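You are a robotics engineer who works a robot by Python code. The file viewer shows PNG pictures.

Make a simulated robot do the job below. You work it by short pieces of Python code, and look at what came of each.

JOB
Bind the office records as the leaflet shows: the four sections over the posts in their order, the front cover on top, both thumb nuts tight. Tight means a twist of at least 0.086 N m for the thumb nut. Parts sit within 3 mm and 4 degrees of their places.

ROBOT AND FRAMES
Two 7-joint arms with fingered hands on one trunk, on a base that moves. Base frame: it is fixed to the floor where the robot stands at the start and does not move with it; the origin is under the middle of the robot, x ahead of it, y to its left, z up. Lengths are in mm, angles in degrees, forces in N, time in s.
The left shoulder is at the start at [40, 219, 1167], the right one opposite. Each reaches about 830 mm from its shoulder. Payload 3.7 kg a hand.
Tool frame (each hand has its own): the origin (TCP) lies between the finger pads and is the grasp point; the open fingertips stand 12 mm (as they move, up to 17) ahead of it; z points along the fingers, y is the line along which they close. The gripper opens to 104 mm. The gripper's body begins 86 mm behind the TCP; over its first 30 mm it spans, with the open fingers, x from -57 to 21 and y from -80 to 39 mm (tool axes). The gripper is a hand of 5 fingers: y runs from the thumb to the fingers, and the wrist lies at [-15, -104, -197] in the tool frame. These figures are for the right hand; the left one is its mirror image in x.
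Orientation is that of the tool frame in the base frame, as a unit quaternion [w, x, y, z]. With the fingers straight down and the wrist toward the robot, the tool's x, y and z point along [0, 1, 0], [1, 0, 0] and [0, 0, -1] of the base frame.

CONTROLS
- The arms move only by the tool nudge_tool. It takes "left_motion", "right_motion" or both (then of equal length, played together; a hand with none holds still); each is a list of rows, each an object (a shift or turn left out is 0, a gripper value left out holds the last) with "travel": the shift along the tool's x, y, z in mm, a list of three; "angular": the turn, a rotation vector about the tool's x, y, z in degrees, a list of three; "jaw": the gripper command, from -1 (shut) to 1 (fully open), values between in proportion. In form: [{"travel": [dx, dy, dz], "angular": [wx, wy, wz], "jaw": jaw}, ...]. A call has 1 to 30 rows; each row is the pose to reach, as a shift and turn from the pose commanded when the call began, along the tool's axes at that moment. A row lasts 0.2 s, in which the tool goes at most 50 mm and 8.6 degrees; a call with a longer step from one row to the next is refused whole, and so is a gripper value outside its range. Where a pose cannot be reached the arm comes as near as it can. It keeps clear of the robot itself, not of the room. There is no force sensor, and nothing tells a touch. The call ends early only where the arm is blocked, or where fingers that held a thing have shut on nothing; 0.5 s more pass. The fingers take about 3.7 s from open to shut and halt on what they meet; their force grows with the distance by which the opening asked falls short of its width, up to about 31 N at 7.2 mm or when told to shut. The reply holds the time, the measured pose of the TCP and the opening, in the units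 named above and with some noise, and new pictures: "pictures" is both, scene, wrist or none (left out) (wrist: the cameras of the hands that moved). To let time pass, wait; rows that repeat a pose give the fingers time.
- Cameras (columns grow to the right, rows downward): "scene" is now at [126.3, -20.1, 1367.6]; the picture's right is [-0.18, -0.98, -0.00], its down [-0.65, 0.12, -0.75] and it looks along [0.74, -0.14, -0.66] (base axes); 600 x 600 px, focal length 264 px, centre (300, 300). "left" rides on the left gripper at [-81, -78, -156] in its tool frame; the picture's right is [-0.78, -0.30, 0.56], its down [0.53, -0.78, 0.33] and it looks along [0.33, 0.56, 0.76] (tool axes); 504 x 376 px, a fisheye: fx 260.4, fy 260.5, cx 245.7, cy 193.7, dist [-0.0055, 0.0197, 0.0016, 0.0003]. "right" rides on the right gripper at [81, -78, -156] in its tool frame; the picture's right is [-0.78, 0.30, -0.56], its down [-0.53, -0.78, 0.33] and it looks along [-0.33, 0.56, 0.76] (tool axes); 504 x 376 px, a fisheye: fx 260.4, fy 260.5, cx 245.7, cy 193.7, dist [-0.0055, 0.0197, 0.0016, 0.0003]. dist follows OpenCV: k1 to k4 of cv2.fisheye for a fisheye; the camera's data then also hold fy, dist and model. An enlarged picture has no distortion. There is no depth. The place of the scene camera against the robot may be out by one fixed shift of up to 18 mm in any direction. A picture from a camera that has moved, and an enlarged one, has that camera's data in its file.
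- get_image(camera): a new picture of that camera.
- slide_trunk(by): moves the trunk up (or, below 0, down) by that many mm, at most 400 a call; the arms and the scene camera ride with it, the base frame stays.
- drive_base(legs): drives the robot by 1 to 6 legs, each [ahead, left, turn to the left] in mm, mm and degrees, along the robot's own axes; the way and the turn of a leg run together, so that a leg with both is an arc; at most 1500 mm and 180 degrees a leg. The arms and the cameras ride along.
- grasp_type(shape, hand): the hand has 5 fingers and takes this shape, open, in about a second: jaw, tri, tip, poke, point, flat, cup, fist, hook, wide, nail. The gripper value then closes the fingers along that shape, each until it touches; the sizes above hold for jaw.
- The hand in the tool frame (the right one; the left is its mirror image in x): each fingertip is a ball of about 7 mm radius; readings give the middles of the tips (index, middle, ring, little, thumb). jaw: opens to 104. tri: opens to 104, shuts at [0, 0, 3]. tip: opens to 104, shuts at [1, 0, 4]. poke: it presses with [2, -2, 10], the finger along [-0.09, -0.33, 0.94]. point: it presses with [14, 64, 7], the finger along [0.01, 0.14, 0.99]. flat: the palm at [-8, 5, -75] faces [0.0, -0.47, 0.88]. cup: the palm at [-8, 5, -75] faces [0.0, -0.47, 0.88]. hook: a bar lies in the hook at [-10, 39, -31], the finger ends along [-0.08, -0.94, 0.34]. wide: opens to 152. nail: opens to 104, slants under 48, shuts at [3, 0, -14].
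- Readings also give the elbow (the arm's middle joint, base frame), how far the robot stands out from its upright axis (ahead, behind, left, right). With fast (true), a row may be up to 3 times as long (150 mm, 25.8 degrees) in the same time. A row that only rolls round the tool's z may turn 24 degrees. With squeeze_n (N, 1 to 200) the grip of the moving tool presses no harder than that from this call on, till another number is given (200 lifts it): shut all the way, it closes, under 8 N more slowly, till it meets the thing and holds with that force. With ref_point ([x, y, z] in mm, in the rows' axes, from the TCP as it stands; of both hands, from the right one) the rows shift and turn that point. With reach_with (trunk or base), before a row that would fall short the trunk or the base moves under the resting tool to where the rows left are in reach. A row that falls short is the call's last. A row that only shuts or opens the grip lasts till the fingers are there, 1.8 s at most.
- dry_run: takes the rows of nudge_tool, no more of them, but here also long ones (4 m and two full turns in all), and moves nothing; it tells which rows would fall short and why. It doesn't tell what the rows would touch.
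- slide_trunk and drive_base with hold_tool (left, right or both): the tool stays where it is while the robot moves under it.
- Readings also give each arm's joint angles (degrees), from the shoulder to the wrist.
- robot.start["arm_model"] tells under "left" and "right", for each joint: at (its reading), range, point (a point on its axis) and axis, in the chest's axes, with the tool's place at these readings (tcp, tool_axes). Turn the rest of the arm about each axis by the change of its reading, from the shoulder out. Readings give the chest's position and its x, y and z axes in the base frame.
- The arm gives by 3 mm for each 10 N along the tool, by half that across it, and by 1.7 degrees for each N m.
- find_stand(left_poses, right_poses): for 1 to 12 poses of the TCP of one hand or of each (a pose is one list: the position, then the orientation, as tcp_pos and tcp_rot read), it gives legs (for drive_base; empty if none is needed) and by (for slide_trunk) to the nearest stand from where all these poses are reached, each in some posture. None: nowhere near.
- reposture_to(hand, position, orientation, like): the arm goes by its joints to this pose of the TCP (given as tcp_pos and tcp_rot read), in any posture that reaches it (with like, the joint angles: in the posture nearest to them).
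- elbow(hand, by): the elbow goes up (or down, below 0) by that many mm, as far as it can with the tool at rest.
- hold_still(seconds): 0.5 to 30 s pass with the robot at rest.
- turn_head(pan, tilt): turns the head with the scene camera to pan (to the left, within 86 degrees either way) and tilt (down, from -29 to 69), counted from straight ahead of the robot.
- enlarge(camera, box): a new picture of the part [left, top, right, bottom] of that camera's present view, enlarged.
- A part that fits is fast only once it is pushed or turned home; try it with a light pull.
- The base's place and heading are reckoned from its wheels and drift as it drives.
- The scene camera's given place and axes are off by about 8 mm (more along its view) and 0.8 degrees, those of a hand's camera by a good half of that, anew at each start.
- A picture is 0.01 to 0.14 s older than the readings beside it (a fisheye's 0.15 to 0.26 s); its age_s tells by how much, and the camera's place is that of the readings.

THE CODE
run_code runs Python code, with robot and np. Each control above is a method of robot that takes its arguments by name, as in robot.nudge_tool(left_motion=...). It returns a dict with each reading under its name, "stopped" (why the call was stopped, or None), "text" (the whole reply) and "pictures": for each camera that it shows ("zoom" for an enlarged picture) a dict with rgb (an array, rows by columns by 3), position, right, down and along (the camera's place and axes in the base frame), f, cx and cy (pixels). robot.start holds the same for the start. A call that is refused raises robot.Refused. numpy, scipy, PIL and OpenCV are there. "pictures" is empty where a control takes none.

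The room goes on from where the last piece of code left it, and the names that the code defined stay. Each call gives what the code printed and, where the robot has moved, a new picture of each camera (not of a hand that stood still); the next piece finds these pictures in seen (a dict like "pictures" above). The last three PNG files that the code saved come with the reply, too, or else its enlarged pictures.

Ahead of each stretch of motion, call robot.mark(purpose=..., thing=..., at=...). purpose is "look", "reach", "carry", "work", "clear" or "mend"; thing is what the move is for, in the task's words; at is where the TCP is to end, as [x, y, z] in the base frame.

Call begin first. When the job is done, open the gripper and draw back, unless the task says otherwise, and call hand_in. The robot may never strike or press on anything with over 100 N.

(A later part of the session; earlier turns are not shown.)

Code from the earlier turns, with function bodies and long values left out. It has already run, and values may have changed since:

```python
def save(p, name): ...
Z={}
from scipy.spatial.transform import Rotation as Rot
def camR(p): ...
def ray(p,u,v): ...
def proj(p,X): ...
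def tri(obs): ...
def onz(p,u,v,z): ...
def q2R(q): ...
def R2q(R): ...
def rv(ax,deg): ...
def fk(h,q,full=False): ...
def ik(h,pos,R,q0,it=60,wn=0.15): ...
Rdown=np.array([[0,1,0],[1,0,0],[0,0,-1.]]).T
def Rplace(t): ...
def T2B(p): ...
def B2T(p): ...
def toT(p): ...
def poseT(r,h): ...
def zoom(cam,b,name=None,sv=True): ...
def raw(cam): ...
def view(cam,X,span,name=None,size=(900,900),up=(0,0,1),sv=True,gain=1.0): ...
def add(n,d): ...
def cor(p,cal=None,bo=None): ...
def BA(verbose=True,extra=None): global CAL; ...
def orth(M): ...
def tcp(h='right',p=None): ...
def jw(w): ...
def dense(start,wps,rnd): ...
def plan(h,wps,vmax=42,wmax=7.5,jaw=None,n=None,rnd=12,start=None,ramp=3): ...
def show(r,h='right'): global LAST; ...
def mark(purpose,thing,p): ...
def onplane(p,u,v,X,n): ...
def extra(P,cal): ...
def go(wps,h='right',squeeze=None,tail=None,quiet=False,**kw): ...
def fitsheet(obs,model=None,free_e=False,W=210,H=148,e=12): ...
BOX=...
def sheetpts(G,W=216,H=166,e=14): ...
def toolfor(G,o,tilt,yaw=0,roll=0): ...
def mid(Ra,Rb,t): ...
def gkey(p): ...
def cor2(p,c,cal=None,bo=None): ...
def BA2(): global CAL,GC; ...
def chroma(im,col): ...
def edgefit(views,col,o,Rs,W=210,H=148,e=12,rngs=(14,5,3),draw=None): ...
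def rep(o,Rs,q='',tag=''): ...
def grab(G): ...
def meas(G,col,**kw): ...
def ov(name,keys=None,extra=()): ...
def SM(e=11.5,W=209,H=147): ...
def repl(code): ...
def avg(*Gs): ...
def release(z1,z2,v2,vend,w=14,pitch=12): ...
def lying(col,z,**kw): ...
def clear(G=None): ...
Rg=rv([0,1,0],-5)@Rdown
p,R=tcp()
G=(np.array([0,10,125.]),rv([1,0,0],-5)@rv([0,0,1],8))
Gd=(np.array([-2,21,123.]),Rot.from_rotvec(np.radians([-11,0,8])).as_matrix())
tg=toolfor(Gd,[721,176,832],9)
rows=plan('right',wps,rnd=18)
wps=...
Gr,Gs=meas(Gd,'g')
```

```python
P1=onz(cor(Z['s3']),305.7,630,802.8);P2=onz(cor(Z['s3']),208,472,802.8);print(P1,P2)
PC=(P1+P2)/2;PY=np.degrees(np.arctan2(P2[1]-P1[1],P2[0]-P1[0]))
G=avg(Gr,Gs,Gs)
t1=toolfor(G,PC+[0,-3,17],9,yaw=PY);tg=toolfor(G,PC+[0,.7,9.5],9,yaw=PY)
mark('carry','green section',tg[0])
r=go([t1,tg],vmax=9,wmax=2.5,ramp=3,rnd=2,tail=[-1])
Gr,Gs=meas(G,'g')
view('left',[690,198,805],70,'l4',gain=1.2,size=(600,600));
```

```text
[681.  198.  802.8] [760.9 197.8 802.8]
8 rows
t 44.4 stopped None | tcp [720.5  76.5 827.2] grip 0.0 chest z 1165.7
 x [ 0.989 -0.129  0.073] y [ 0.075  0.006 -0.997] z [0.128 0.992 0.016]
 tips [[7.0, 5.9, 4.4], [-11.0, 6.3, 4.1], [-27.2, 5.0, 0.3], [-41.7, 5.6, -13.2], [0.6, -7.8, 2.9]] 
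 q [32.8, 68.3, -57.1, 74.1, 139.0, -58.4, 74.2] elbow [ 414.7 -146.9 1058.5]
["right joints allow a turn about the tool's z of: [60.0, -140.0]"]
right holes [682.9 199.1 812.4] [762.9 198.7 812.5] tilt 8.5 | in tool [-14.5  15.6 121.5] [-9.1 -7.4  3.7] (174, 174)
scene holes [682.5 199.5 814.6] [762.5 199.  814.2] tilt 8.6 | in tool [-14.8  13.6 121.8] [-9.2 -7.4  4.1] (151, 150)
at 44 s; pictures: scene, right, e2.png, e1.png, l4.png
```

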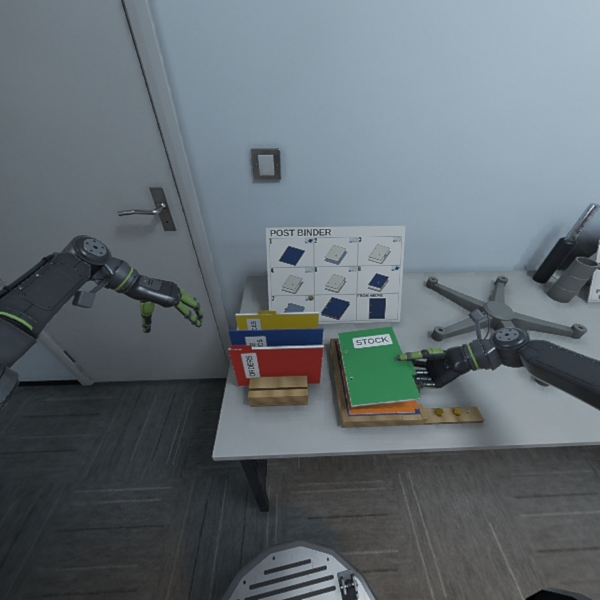

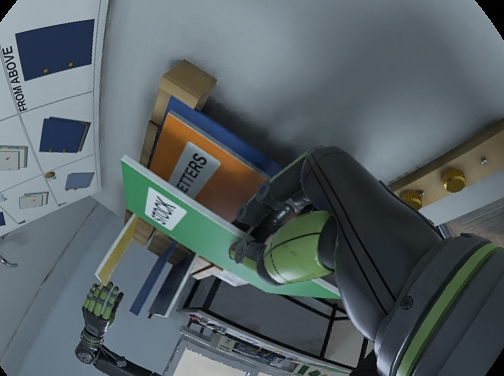

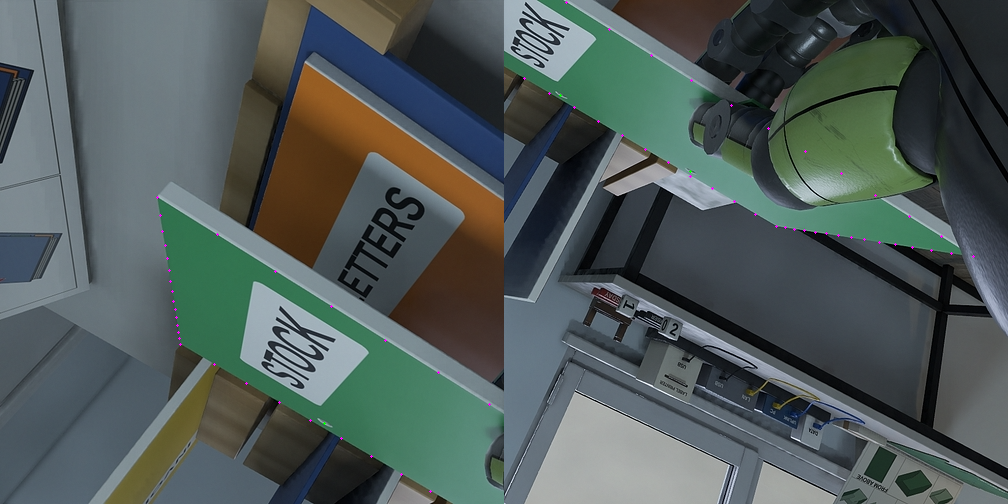

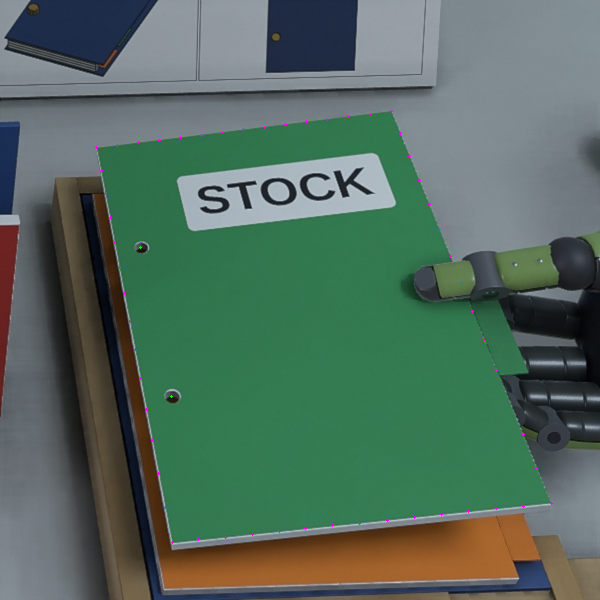

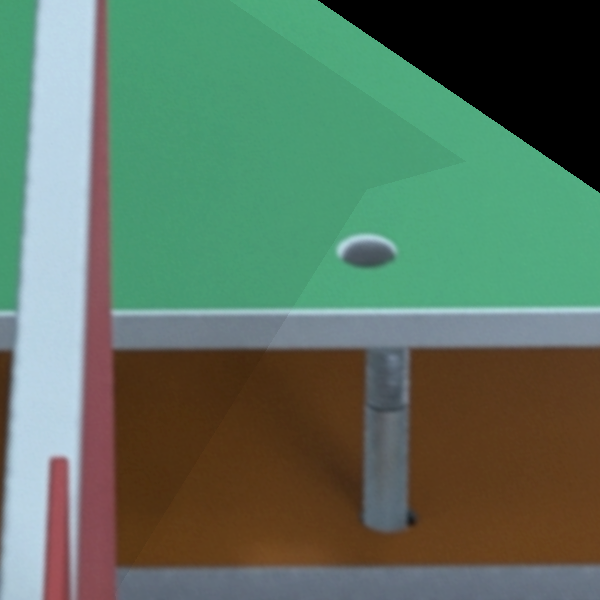

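```python
r=robot.hold_still(seconds=0.5)
Gr,Gs=meas(G,'g');print(tcp()[0])
view('left',[690,198,805],70,'l4',gain=1.2,size=(600,600));
```

```text
right holes [683.  199.2 812.3] [763.  198.7 812.4] tilt 8.5 | in tool [-14.4  15.6 121.5] [-9.1 -7.3  3.7] (174, 174)
scene holes [682.6 199.3 814.2] [762.6 198.9 813.8] tilt 8.7 | in tool [-14.7  13.9 121.7] [-9.3 -7.4  4. ] (152, 148)
[720.5  76.5 827.1]
at 45 s; pictures: scene, e2.png, e1.png, l4.png
```

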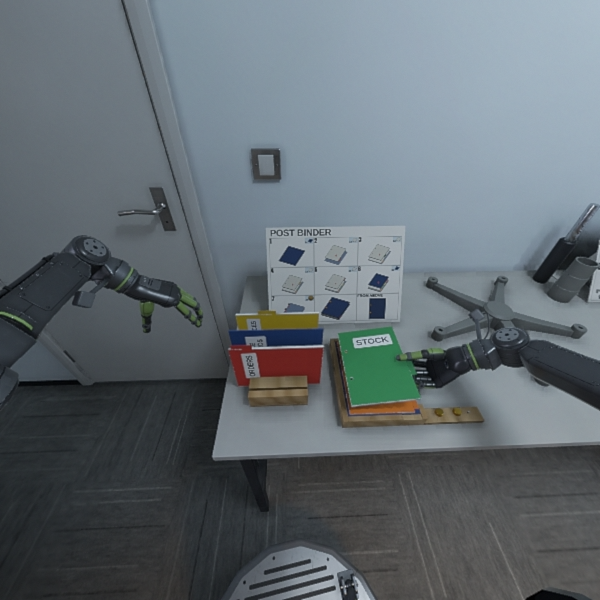

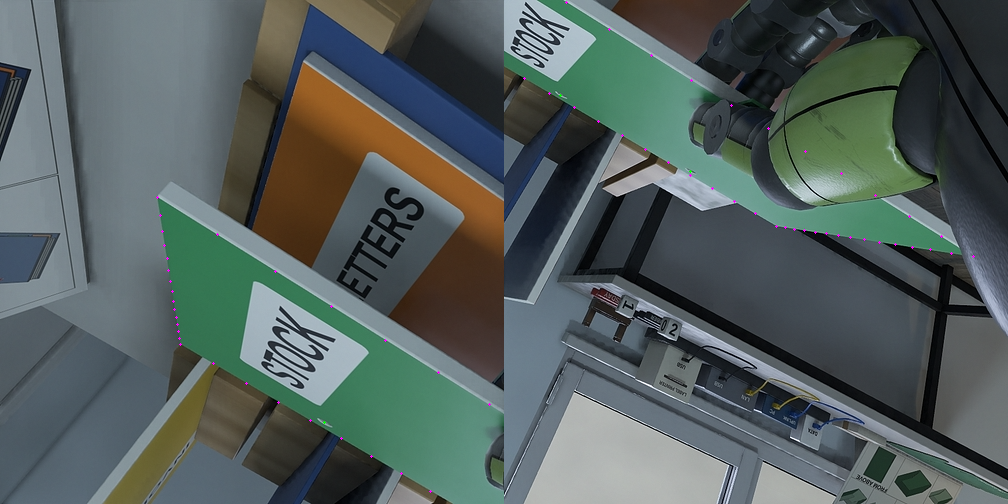

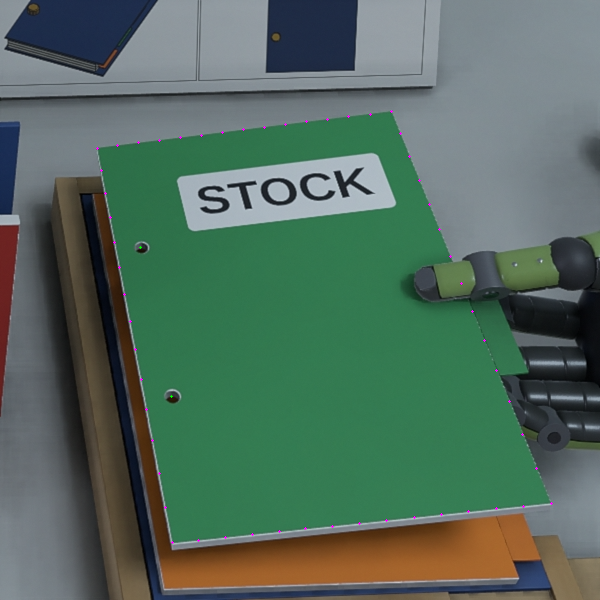

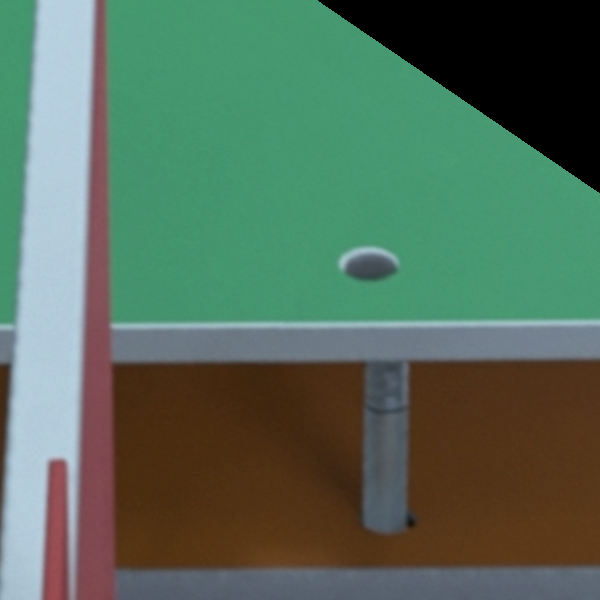

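```python
p,R=tcp();G=avg(Gr,Gs);G=(R.T@(np.array([723.25,198.9,813.2])-p),G[1])
def insert(G,thing,tilt=(9.5,11),z=(809,800),extra=(-3,6),dv=.7):
    t1=toolfor(G,[PC[0],PC[1]+dv,z[0]],tilt[0],yaw=PY);t2=toolfor(G,[PC[0],PC[1]+dv-.2,z[1]],tilt[1],yaw=PY)
    t3=(t2[0]+[0,-.7,extra[0]],rv([1,0,0],-extra[1])@t2[1])
    p,R=tcp();P=[((p+t1[0])/2+(t1[0]-p)*[.4,.4,0],mid(R,t1[1],.6)),t1]
    P+=[(t1[0]+(t2[0]-t1[0])*t,mid(t1[1],t2[1],t)) for t in (.2,.45,.72,1)]+[(t2[0]+(t3[0]-t2[0])*t,mid(t2[1],t3[1],t)) for t in (.35,.7,1)]
    rows=[{'travel':[float(x) for x in R.T@(q-p)],'angular':[float(x) for x in np.degrees(Rot.from_matrix(R.T@Rq).as_rotvec())]} for q,Rq in P]
    mark('carry',thing,t3[0]);r=robot.nudge_tool(right_motion=rows);show(r);return r
r=insert(G,'green section')
Gr,Gs=meas(G,'g')
view('scene',[722,130,800],300,'s3',gain=1.4);
```

```text
t 47.0 stopped None | tcp [716.3  78.4 817.1] grip 0.0 chest z 1165.7
 x [ 0.989 -0.118  0.094] y [ 0.077 -0.14  -0.987] z [ 0.13   0.983 -0.129]
 tips [[7.1, 7.0, 4.5], [-11.0, 6.3, 4.1], [-27.2, 5.0, 0.3], [-41.7, 5.6, -13.2], [0.6, -7.8, 2.9]] 
 q [35.6, 70.4, -60.1, 79.7, 129.2, -53.5, 82.0] elbow [ 408.8 -155.8 1073. ]
["right joints allow a turn about the tool's z of: [60.0, -140.0]"]
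right holes [679.  199.2 791.8] [759.  198.6 792. ] tilt 13.4 | in tool [-13.9   8.3 122.1] [-5.6 -7.2  4. ] (167, 165)
scene holes [679.8 198.9 797.1] [759.8 198.7 796.2] tilt 11.7 | in tool [-12.6   3.7 121.5] [-3.9 -7.5  4.8] (154, 149)
at 47 s; pictures: scene, right, e2.png, e1.png, s3.png
```

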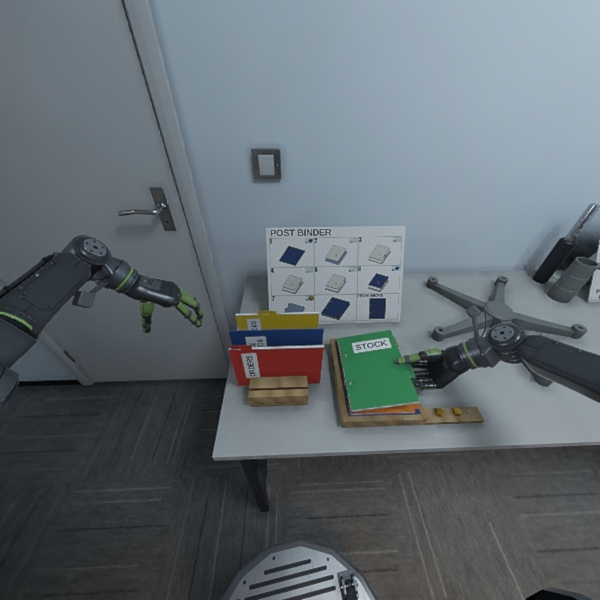

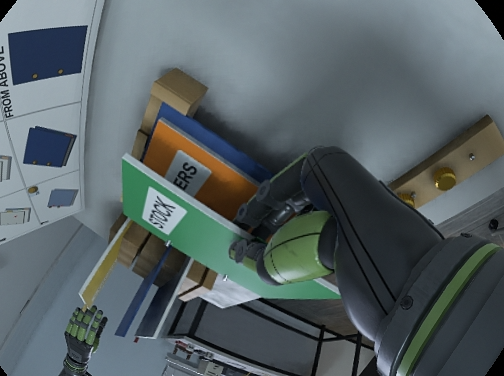

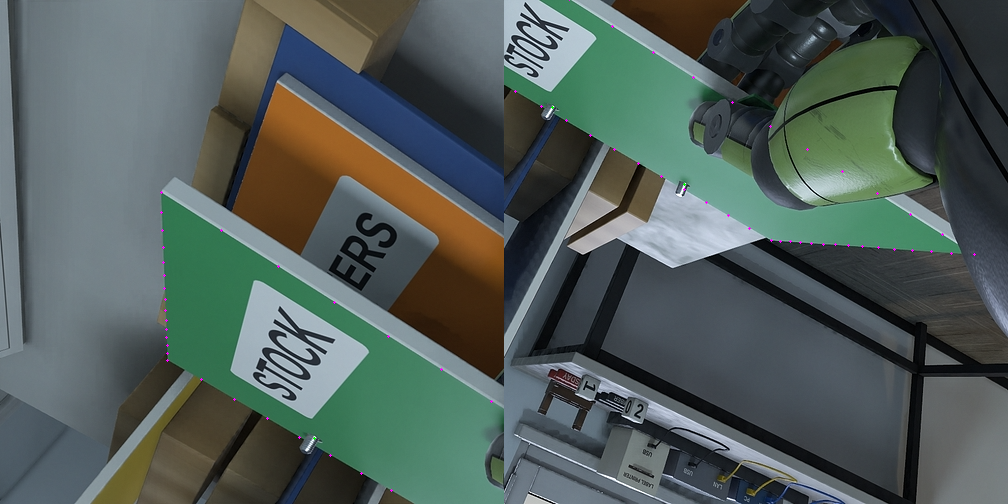

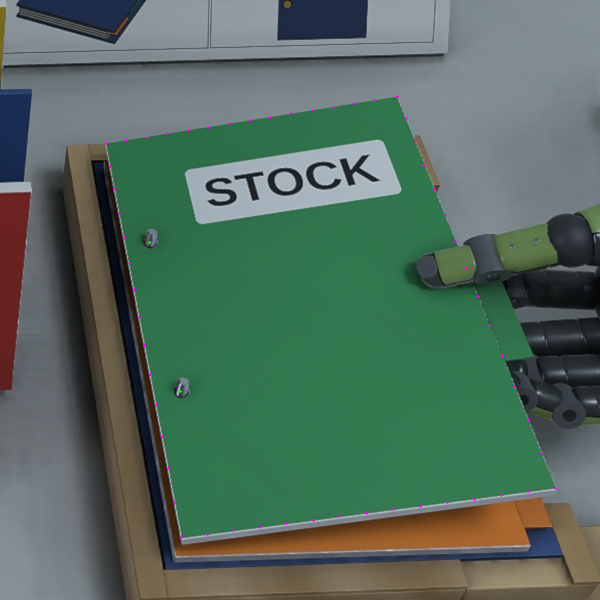

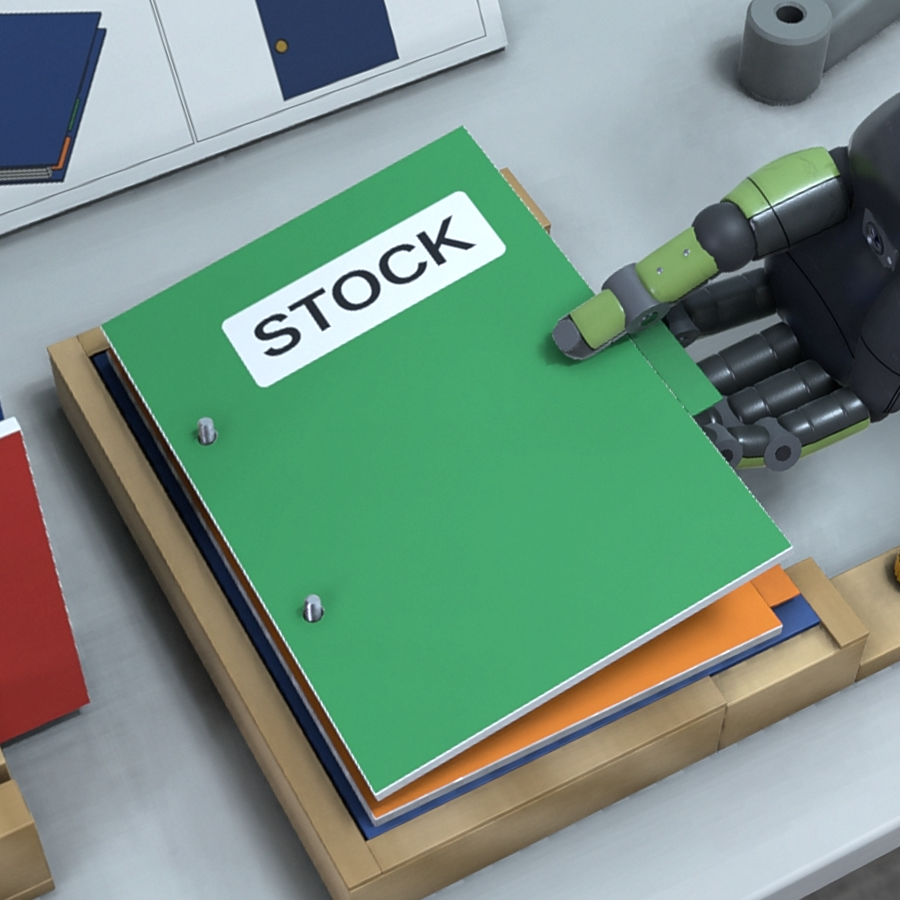

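```python
def mkrows(P,jaw=None,h='right'):
    p,R=tcp(h);rows=[]
    for q,Rq in P:
        rows.append({'travel':[float(x) for x in R.T@(np.array(q,float)-p)],'angular':[float(x) for x in np.degrees(Rot.from_matrix(R.T@Rq).as_rotvec())]})
        if jaw is not None: rows[-1]['jaw']=jaw
    return rows
def release(thing,z1,vz,w=13,pitch=13):
    p,R=tcp();yaw=np.degrees(np.arctan2(-R[0,2],R[1,2]));Rr=rv([0,0,1],yaw)@Rplace(pitch)
    P=[(p+[0,0,0.3],mid(R,Rr,.15)),([p[0],p[1]-.5,(p[2]+z1)/2],mid(R,Rr,.55)),([p[0],p[1]-2,z1],Rr)]+[([p[0],v,z],Rr) for v,z in vz]
    mark('clear',thing,P[-1][0]);r=robot.nudge_tool(right_motion=mkrows(P,jw(w)));show(r);return r
r=release('green section',815,[(72,812),(66,808),(59,804),(51,800),(42,797),(32,797),(22,801)])
view('scene',[722,130,790],300,'s3',gain=1.4);lying('g',784);
```

```text
t 49.3 stopped None | tcp [719.4  21.9 801.6] grip 13.3 chest z 1165.7
 x [ 0.992 -0.123 -0.007] y [-0.034 -0.222 -0.974] z [ 0.118  0.967 -0.224]
 tips [[6.2, 14.4, 4.1], [-11.2, 13.1, 4.4], [-26.9, 14.0, -0.4], [-42.2, 15.4, -12.6], [-0.7, -14.2, 3.5]] 
 q [38.8, 69.1, -60.8, 68.6, 125.4, -64.4, 82.7] elbow [ 419.4 -145.  1072.4]
["right joints allow a turn about the tool's z of: [50.0, -130.0]"]
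lying g holes [680.2 198.5 784.6] [760.2 198.4 784.5] tilt 0.0 | in tool [-20.8 -22.6 174.7] [12.9 -6.9 -1.1] (151, 150)
at 49 s; pictures: scene, right, s3.png, e1.png
```

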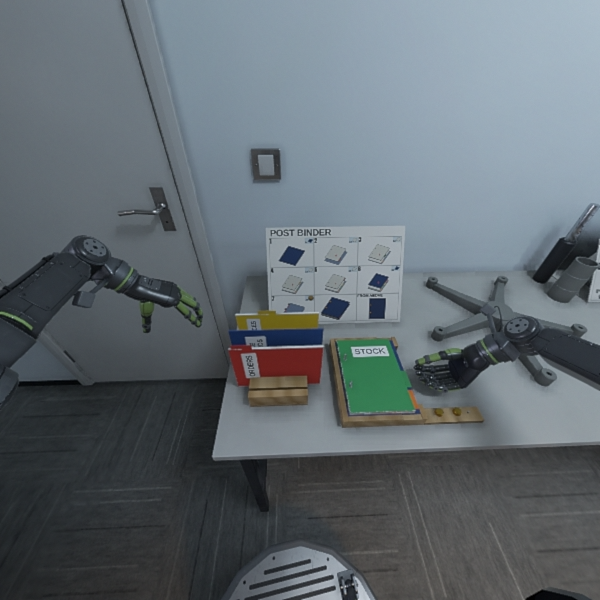

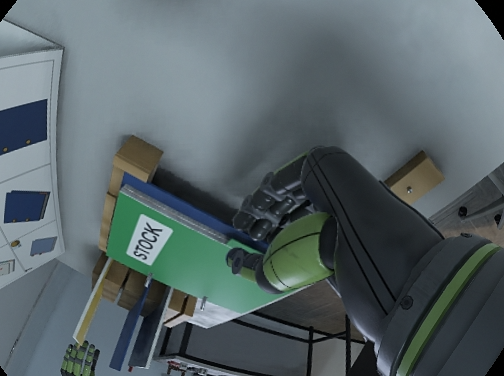

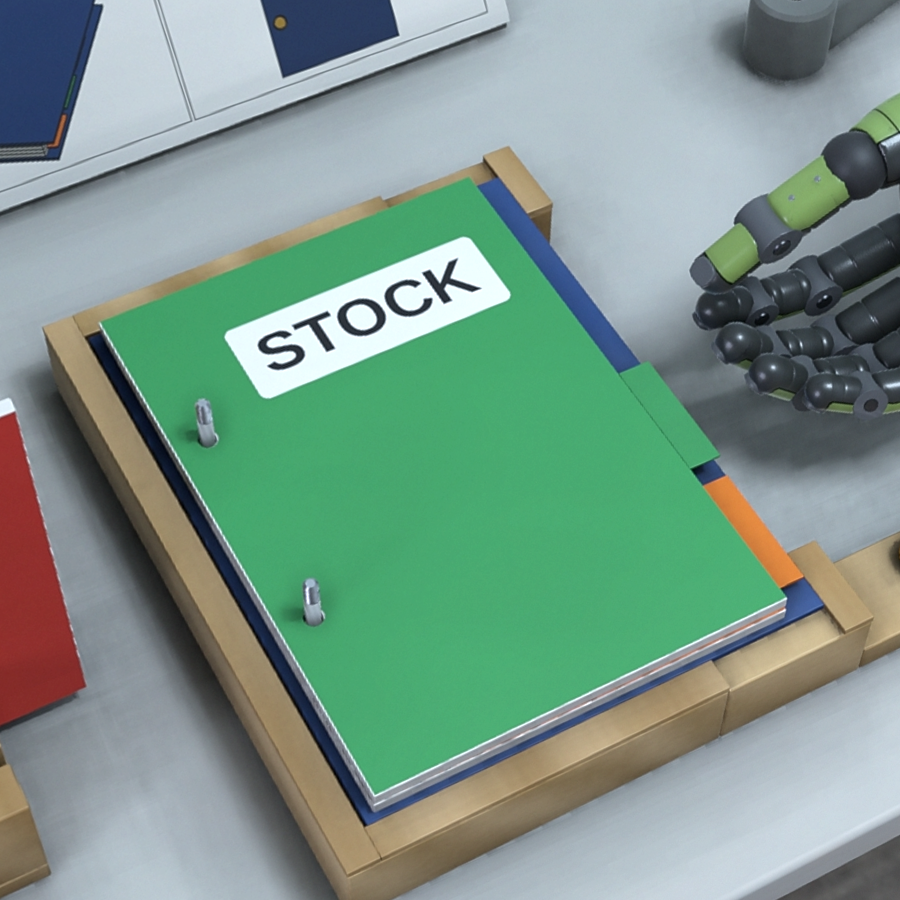

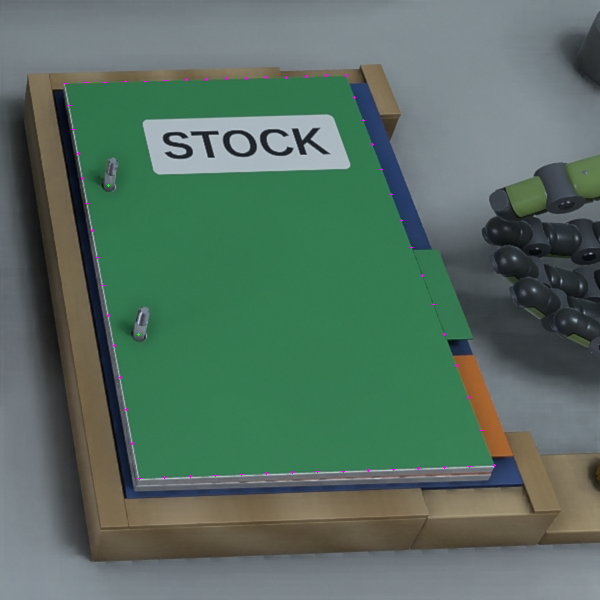

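```python
BOX['stack']=([613,50,742],[830,212,785])
p,R=tcp();Rg=Rdown
wps=[([725,35,880],mid(R,Rg,.15)),([790,215,990],mid(R,Rg,.65)),([824,369,962],Rg),([824,369,887],Rg)]
rows=plan('right',wps,rnd=20,jaw=jw(20),ramp=4);clear();print(len(rows))
d=robot.dry_run(right_motion=rows)['text'];print(d)
if d.startswith('every row'):
    mark('reach','yellow section',wps[-1][0])
    r=go(wps,rnd=20,jaw=jw(20),ramp=4)
    view('right',[823,371,890],150,'r3',up=(1,0,1),gain=1.3,size=(700,700));ov('r3',extra=[(820.5,v,896.5) for v in range(330,460,10)])
    view('left',[823,371,895],150,'l3',gain=1.4,size=(700,700));
```

```text
['tray 12', 'stack 22', 'stack 39', 'stack 62', 'stack 74', 'stack 85', 'leaf 94', 'leaf 103', 'leaf 100', 'leaf 89', 'leaf 83', 'yellow 77', 'yellow 67', 'yellow 57', 'yellow 49', 'yellow 44', 'yellow 43', 'yellow 33', 'yellow 19', 'yellow 19', 'yellow 19']
21
every row is in reach
right fingertips at the last pose, as now bent (base frame): [[916.0, -74.0, 881.0], [907.0, -89.0, 881.0], [900.0, -103.0, 885.0], [893.0, -116.0, 898.0], [888.0, -65.0, 881.0]]
21 rows
t 54.7 stopped None | tcp [823.5 365.9 884.6] grip 19.0 chest z 1165.2
 x [ 0.004  1.    -0.012] y [ 1.    -0.004  0.001] z [ 0.001 -0.012 -1.   ]
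 tips [[6.2, 16.3, 4.6], [-11.4, 17.5, 3.7], [-26.9, 16.4, 0.7], [-41.8, 18.5, -11.7], [0.3, -18.2, 3.1]] 
 q [77.8, 19.2, -87.3, 80.9, 42.7, -75.8, 75.4] elbow [ 595.9   83.8 1106.2]
["right joints allow a turn about the tool's z of: [80.0, -110.0]"]
at 55 s; pictures: scene, right, r3.png, l3.png
```

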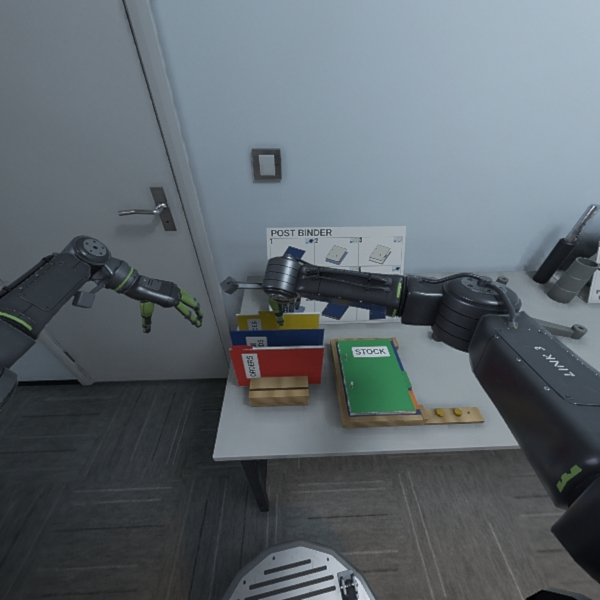

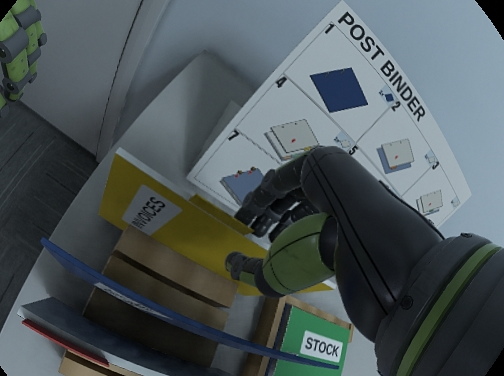

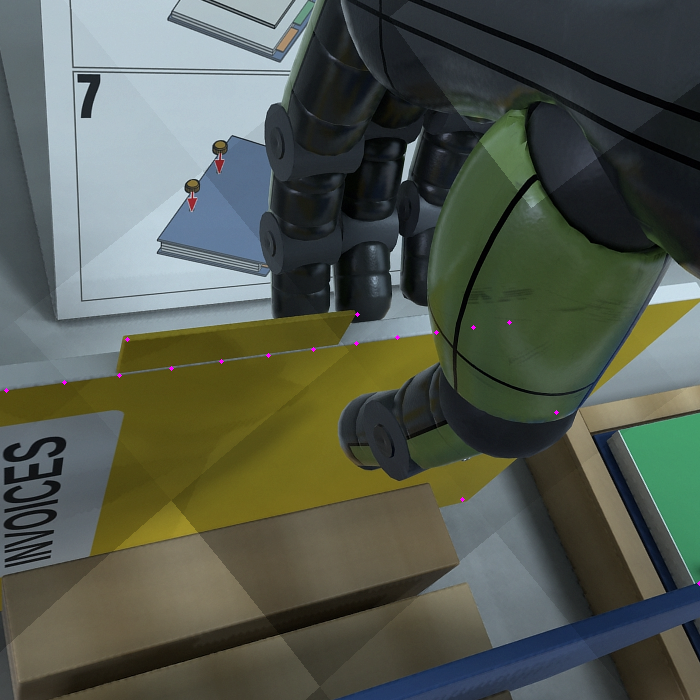

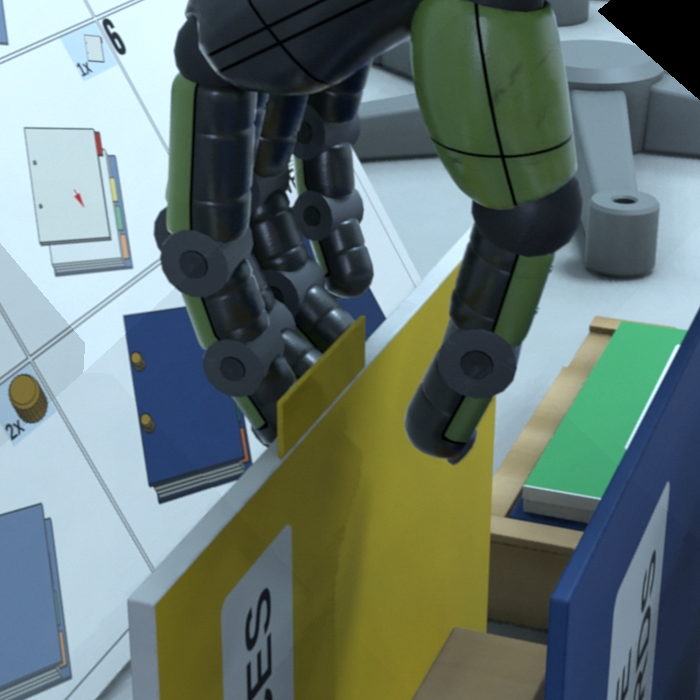

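```python
r=robot.nudge_tool(right_motion=[{'jaw':-1}],squeeze_n=20);show(r)
BOX.pop('yellow')
def Rm(a,b): return rv([0,0,1],-a)@Rdown@rv([1,0,0],b)
p,R=tcp()
G=(np.array([5,0,125.]),rv([0,0,1],8))
Gd=(np.array([4,18,123.]),Rot.from_rotvec(np.radians([-10,0,6])).as_matrix())
tg=toolfor(Gd,[721,176,830],10);print(tg[0])
wps=[(p+[0,0,65],Rdown),([815,280,990],Rm(3,0)),([790,160,1000],Rm(32,12)),([745,75,950],Rm(65,48)),tg]
rows=plan('right',wps,rnd=18,ramp=4);clear(G);clear(Gd);print(len(rows))
print(robot.dry_run(right_motion=rows)['text'])
view('left',[823,371,895],150,'l3',gain=1.4,size=(700,700));
```

```text
t 56.2 stopped None | tcp [824.9 366.  884.7] grip 0.5 chest z 1165.2
 x [-0.004  1.    -0.014] y [ 1.     0.004 -0.   ] z [-0.    -0.014 -1.   ]
 tips [[6.1, 4.6, 2.6], [-11.5, 5.3, 3.9], [-27.9, 3.7, 1.3], [-43.6, 4.5, -11.6], [0.1, -9.9, 3.3]] 
 q [77.8, 19.2, -87.4, 80.9, 42.8, -75.6, 75.0] elbow [ 595.9   83.8 1106.2]
["right joints allow a turn about the tool's z of: [80.0, -110.0]"]
[716.3  53.  847.5]
['rack 0', 'rack 0', 'rack 20', 'rack 43', 'p2 52', 'blue 49', 'blue 47', 'blue 50', 'blue 58', 'p2 58', 'p2 53', 'p2 50', 'p2 48', 'p2 46', 'p2 45', 'p2 43', 'p2 41', 'p2 40', 'p2 39', 'p2 39', 'p2 39', 'p2 39', 'tray 29', 'tray 24']
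['rack 0', 'rack 0', 'rack 22', 'rack 45', 'stack 62', 'blue 61', 'p2 61', 'p2 62', 'p2 65', 'p2 61', 'p2 54', 'p2 48', 'p2 44', 'p2 41', 'p2 39', 'p2 38', 'p2 32', 'p2 27', 'p2 24', 'p2 22', 'p2 21', 'p2 21', 'p2 21', 'p1 21']
24
every row is in reach
right fingertips at the last pose, as now bent (base frame): [[661.0, -293.0, 841.0], [647.0, -284.0, 838.0], [630.0, -279.0, 837.0], [611.0, -283.0, 835.0], [654.0, -290.0, 854.0]]
at 56 s; pictures: scene, right, l3.png
```

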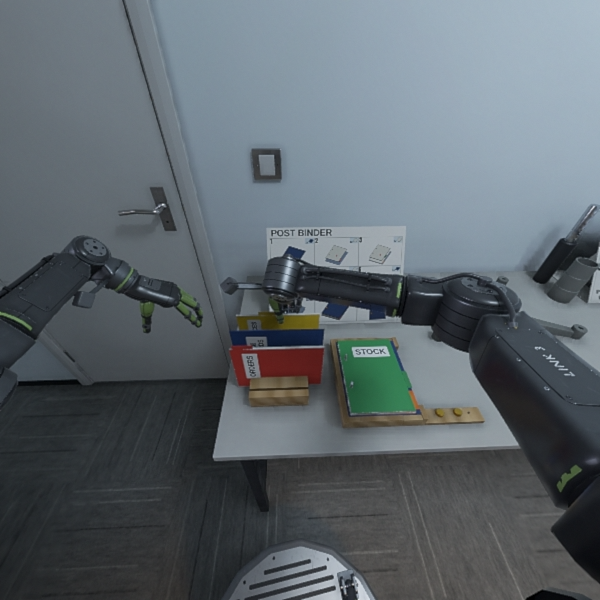

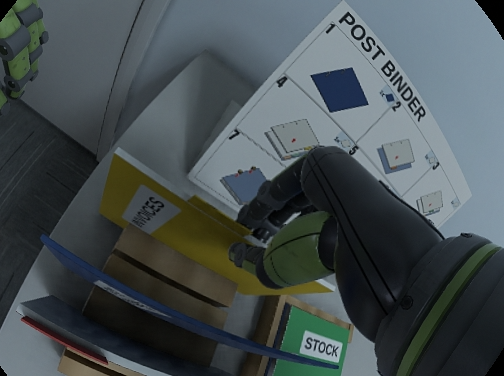

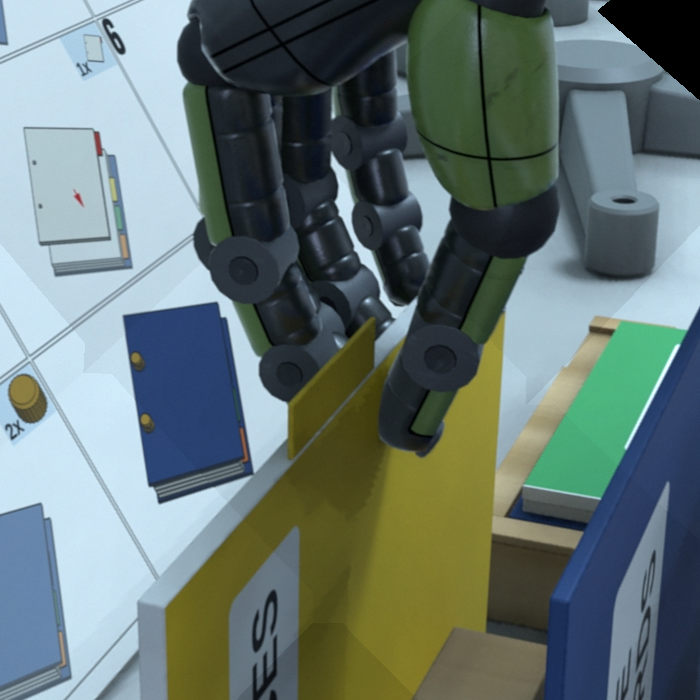

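```python
mark('carry','yellow section',tg[0])
r=go(wps,rnd=18,ramp=4)
view('scene',[722,120,820],330,'s3',gain=1.4)
Gr,Gs=meas(Gd,'y')
```

```text
24 rows
t 62.2 stopped None | tcp [712.1  55.5 844.9] grip 0.0 chest z 1166.6
 x [0.994 0.002 0.109] y [ 0.109  0.013 -0.994] z [-0.004  1.     0.012]
 tips [[5.6, 6.6, 4.3], [-10.8, 4.3, 2.9], [-28.0, 1.8, -1.4], [-42.3, 2.4, -13.3], [0.8, -8.5, 2.4]] 
 q [38.1, 68.1, -59.3, 67.7, 138.8, -69.2, 67.4] elbow [ 419.5 -142.3 1068.7]
["right joints allow a turn about the tool's z of: [50.0, -130.0]"]
right holes [674.8 176.9 833.8] [754.7 179.2 832.1] tilt 7.6 | in tool [  1.6  13.8 122.4] [-8.2 -2.   7.4] (174, 171)
scene holes [675.7 175.8 835.4] [755.7 178.3 833.2] tilt 7.7 | in tool [  2.7  12.5 121.4] [-8.4 -2.2  7.8] (151, 149)
at 62 s; pictures: scene, right, s3.png, e2.png, e1.png
```

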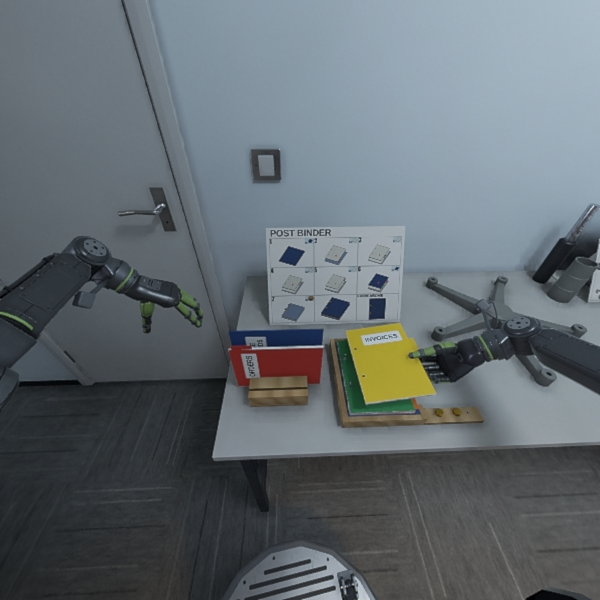

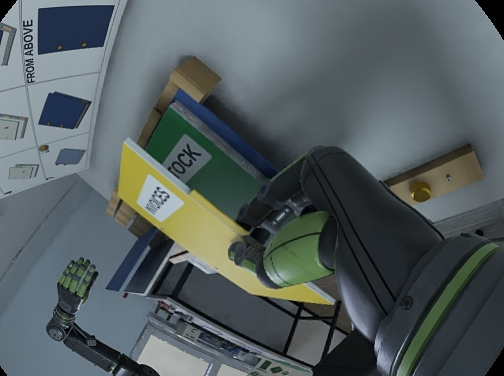

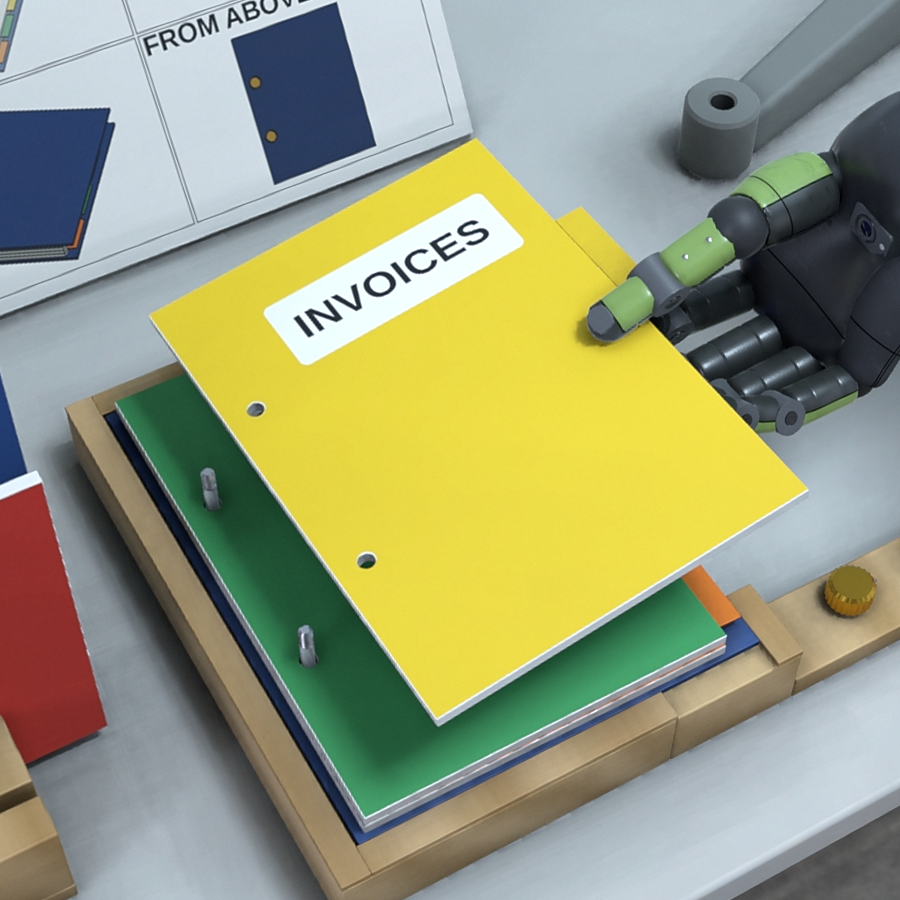

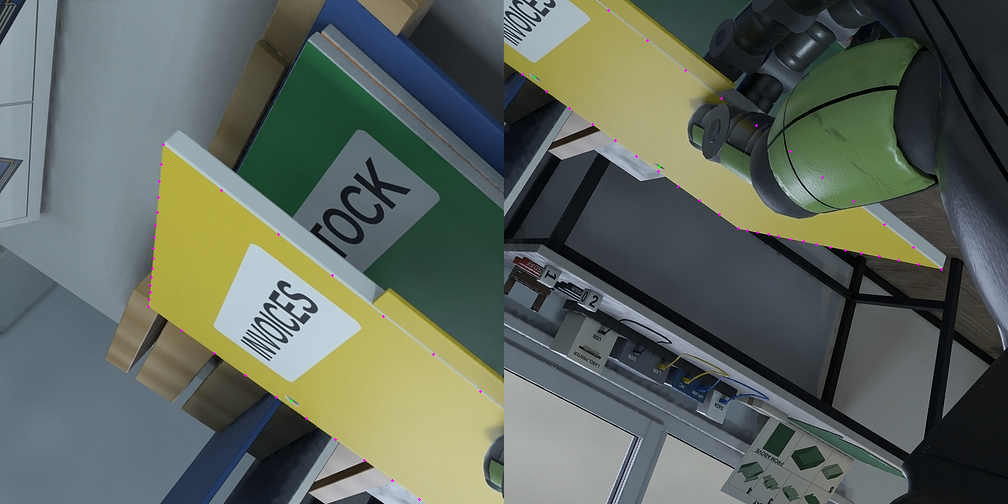

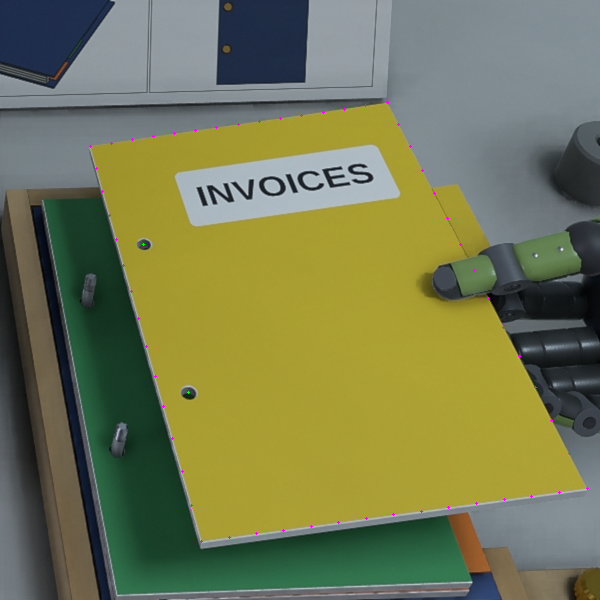

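```python
P1=onz(cor(Z['s3']),305.5,629.5,802.8);P2=onz(cor(Z['s3']),207.7,471.5,802.8);print(P1,P2)
PC=(P1+P2)/2;PY=np.degrees(np.arctan2(P2[1]-P1[1],P2[0]-P1[0]))
G=avg(Gr,Gs)
t1=toolfor(G,PC+[0,-3,17],10,yaw=PY);tg=toolfor(G,PC+[0,.7,9.5],10,yaw=PY)
mark('carry','yellow section',tg[0])
r=go([t1,tg],vmax=9,wmax=2.5,ramp=3,rnd=2,tail=[-1,-1])
Gr,Gs=meas(G,'y')
view('left',[690,198,805],70,'l4',gain=1.2,size=(600,600));
def fclear(p,R,op=0):
    # lowest z of the fingers over the stack (v>62) and over the tabs (v>50)
    F=[[(6,5,4),(6,15.3,-11),(6,25,-34)],[(-11,5,3),(-11,20,-4),(-11,35,-32.5)],[(-27,2,0),(-27,15,-9),(-27,28,-38)]];X=[]
    for f in F:
        f=np.array(f,float)+np.outer([1,.88,.6],[0,op,0])
        for a,b in zip(f[:-1],f[1:]):
            for t in np.linspace(0,1,12):
                for an in np.radians(np.arange(0,360,10)): X.append(a+(b-a)*t+[0,8*np.cos(an),8*np.sin(an)])
    X=p+np.array(X)@R.T
    return [round(float(X[X[:,1]>v,2].min()),1) if (X[:,1]>v).any() else None for v in (62,50)]
for tl,z in [(11,800),(11.5,802),(12,802)]:
    t2=toolfor(G,[721,198.5,z],tl);print(tl,z,t2[0],fclear(*t2),fclear(t2[0]+[0,-.7,-3],rv([1,0,0],-6)@t2[1]))
for v,z in [(76,818),(72,815),(66,811),(59,808),(51,805),(42,803)]: print(v,z,fclear(np.array([717,v,z]),Rplace(13),9))
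```

```text
[681.2 198.  802.8] [761.1 197.8 802.8]
8 rows
t 63.9 stopped None | tcp [713.4  76.6 827.4] grip 0.0 chest z 1166.7
 x [ 0.991 -0.024  0.135] y [ 0.134 -0.029 -0.991] z [ 0.027  0.999 -0.026]
 tips [[0.7, 5.8, 3.6], [-11.5, 5.2, 4.1], [-27.0, 1.8, -0.6], [-42.3, 2.4, -13.3], [-2.3, -9.7, 1.4]] 
 q [36.1, 67.9, -59.7, 73.0, 136.7, -61.1, 69.6] elbow [ 410.5 -143.  1067.2]
["right joints allow a turn about the tool's z of: [60.0, -130.0]"]
right holes [673.3 193.2 814.5] [753.  197.5 808.6] tilt 9.7 | in tool [ -5.2  12.2 119.1] [-8.1 -5.6 11.5] (141, 130)
scene holes [671.3 196.8 814.5] [751.  200.6 809.2] tilt 9.7 | in tool [ -7.2  11.5 122.4] [-8.  -5.2 11.1] (154, 148)
11 800 [713.8  77.4 818.2] [783.9, 778.4] [784.1, 779.7]
11.5 802 [713.8  77.6 821.3] [787.1, 781.7] [787.3, 783.0]
12 802 [713.8  77.8 822.3] [788.3, 783.0] [788.4, 784.3]
76 818 [783.0, 780.6]
72 815 [780.8, 778.4]
66 811 [780.3, 775.7]
59 808 [785.8, 774.0]
51 805 [None, 777.6]
42 803 [None, 785.3]
at 64 s; pictures: scene, right, e2.png, e1.png, l4.png
```

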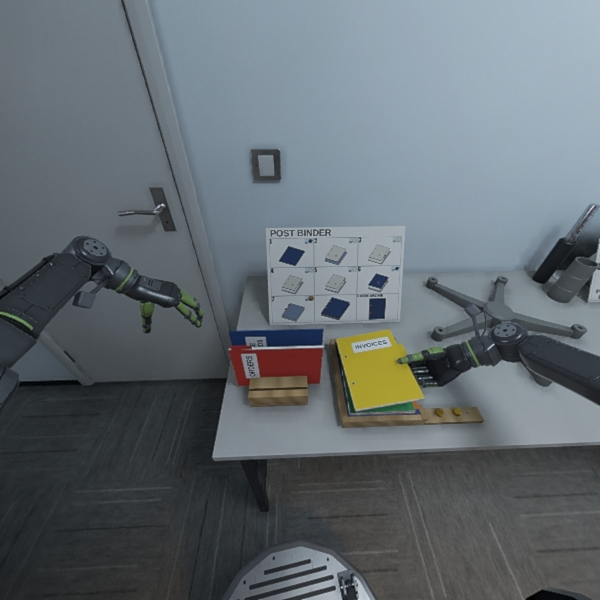

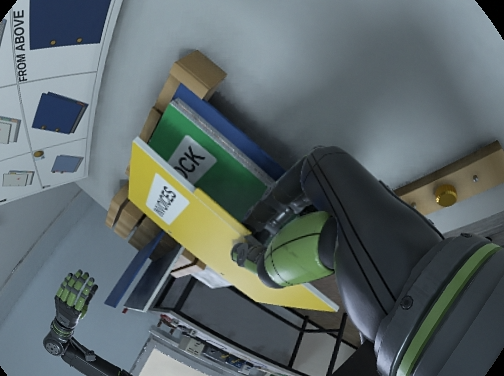

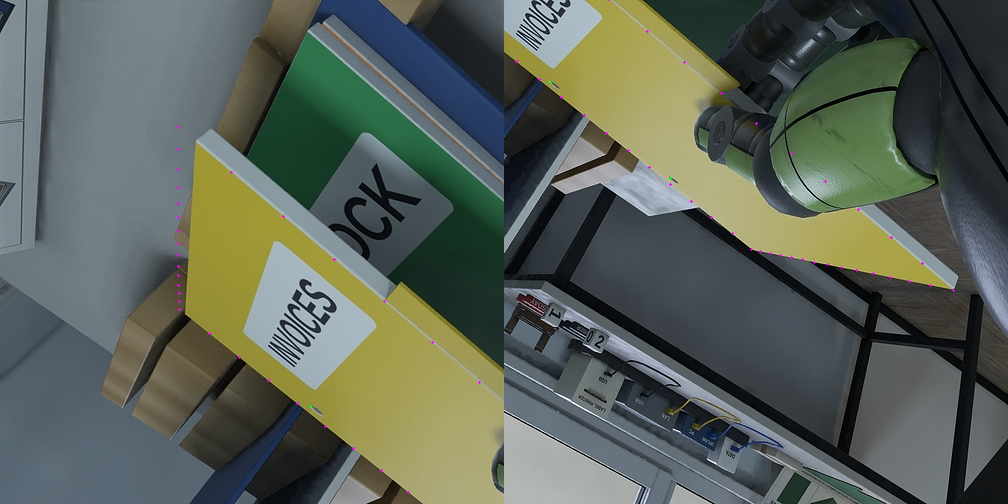

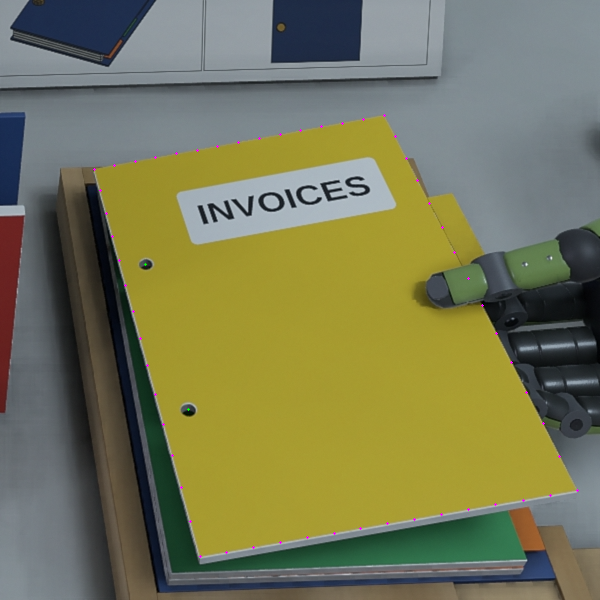

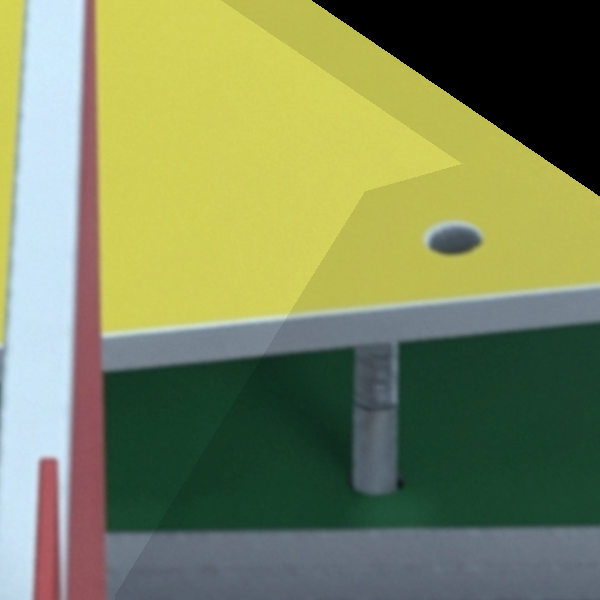

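```python
Gr,Gs=meas(Gs,'y')
G=avg(Gr,Gs)
tg=toolfor(G,PC+[0,.7,10],10.5,yaw=PY)
mark('carry','yellow section',tg[0])
r=go([tg],vmax=5,wmax=2.5,ramp=2)
r=robot.hold_still(seconds=.5);print(r['right_fingertips'])
Gr,Gs=meas(G,'y')
view('left',[690,198,805],70,'l4',gain=1.2,size=(600,600));
```

```text
right holes [670.4 196.7 813.1] [750.1 200.3 807.6] tilt 9.5 | in tool [ -8.3  12.9 122.2] [-7.9 -5.1 11.3] (175, 170)
scene holes [671.3 196.8 814.5] [751.  200.6 809.2] tilt 9.6 | in tool [ -7.2  11.5 122.4] [-8.  -5.2 11.1] (155, 148)
3 rows
t 65.0 stopped None | tcp [716.8  77.7 830.9] grip 0.0 chest z 1166.6
 x [ 0.978 -0.065  0.199] y [ 0.196 -0.054 -0.979] z [ 0.075  0.996 -0.04 ]
 tips [[1.9, 5.9, 3.7], [-11.5, 5.2, 4.1], [-26.7, 1.7, 1.0], [-42.3, 2.4, -13.3], [-2.3, -9.7, 1.4]] 
 q [33.8, 70.2, -58.7, 77.3, 137.4, -54.5, 68.7] elbow [ 404.3 -154.9 1069.9]
["right joints allow a turn about the tool's z of: [60.0, -130.0]"]
[[6.1, 5.2, 3.9], [-11.5, 5.2, 4.1], [-27.9, 2.8, 0.0], [-42.3, 2.4, -13.3], [-0.8, -8.8, 3.2]]
right holes [686.5 200.2 808.5] [766.2 198.1 815.6] tilt 11.1 | in tool [ -2.3  14.3 122.4] [-8.5 -3.   6.1] (175, 171)
scene holes [688.6 199.1 809.6] [768.2 197.  817.4] tilt 11.1 | in tool [  0.   13.3 121.4] [-8.5 -3.   5.6] (156, 149)
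at 65 s; pictures: scene, right, e2.png, e1.png, l4.png
```

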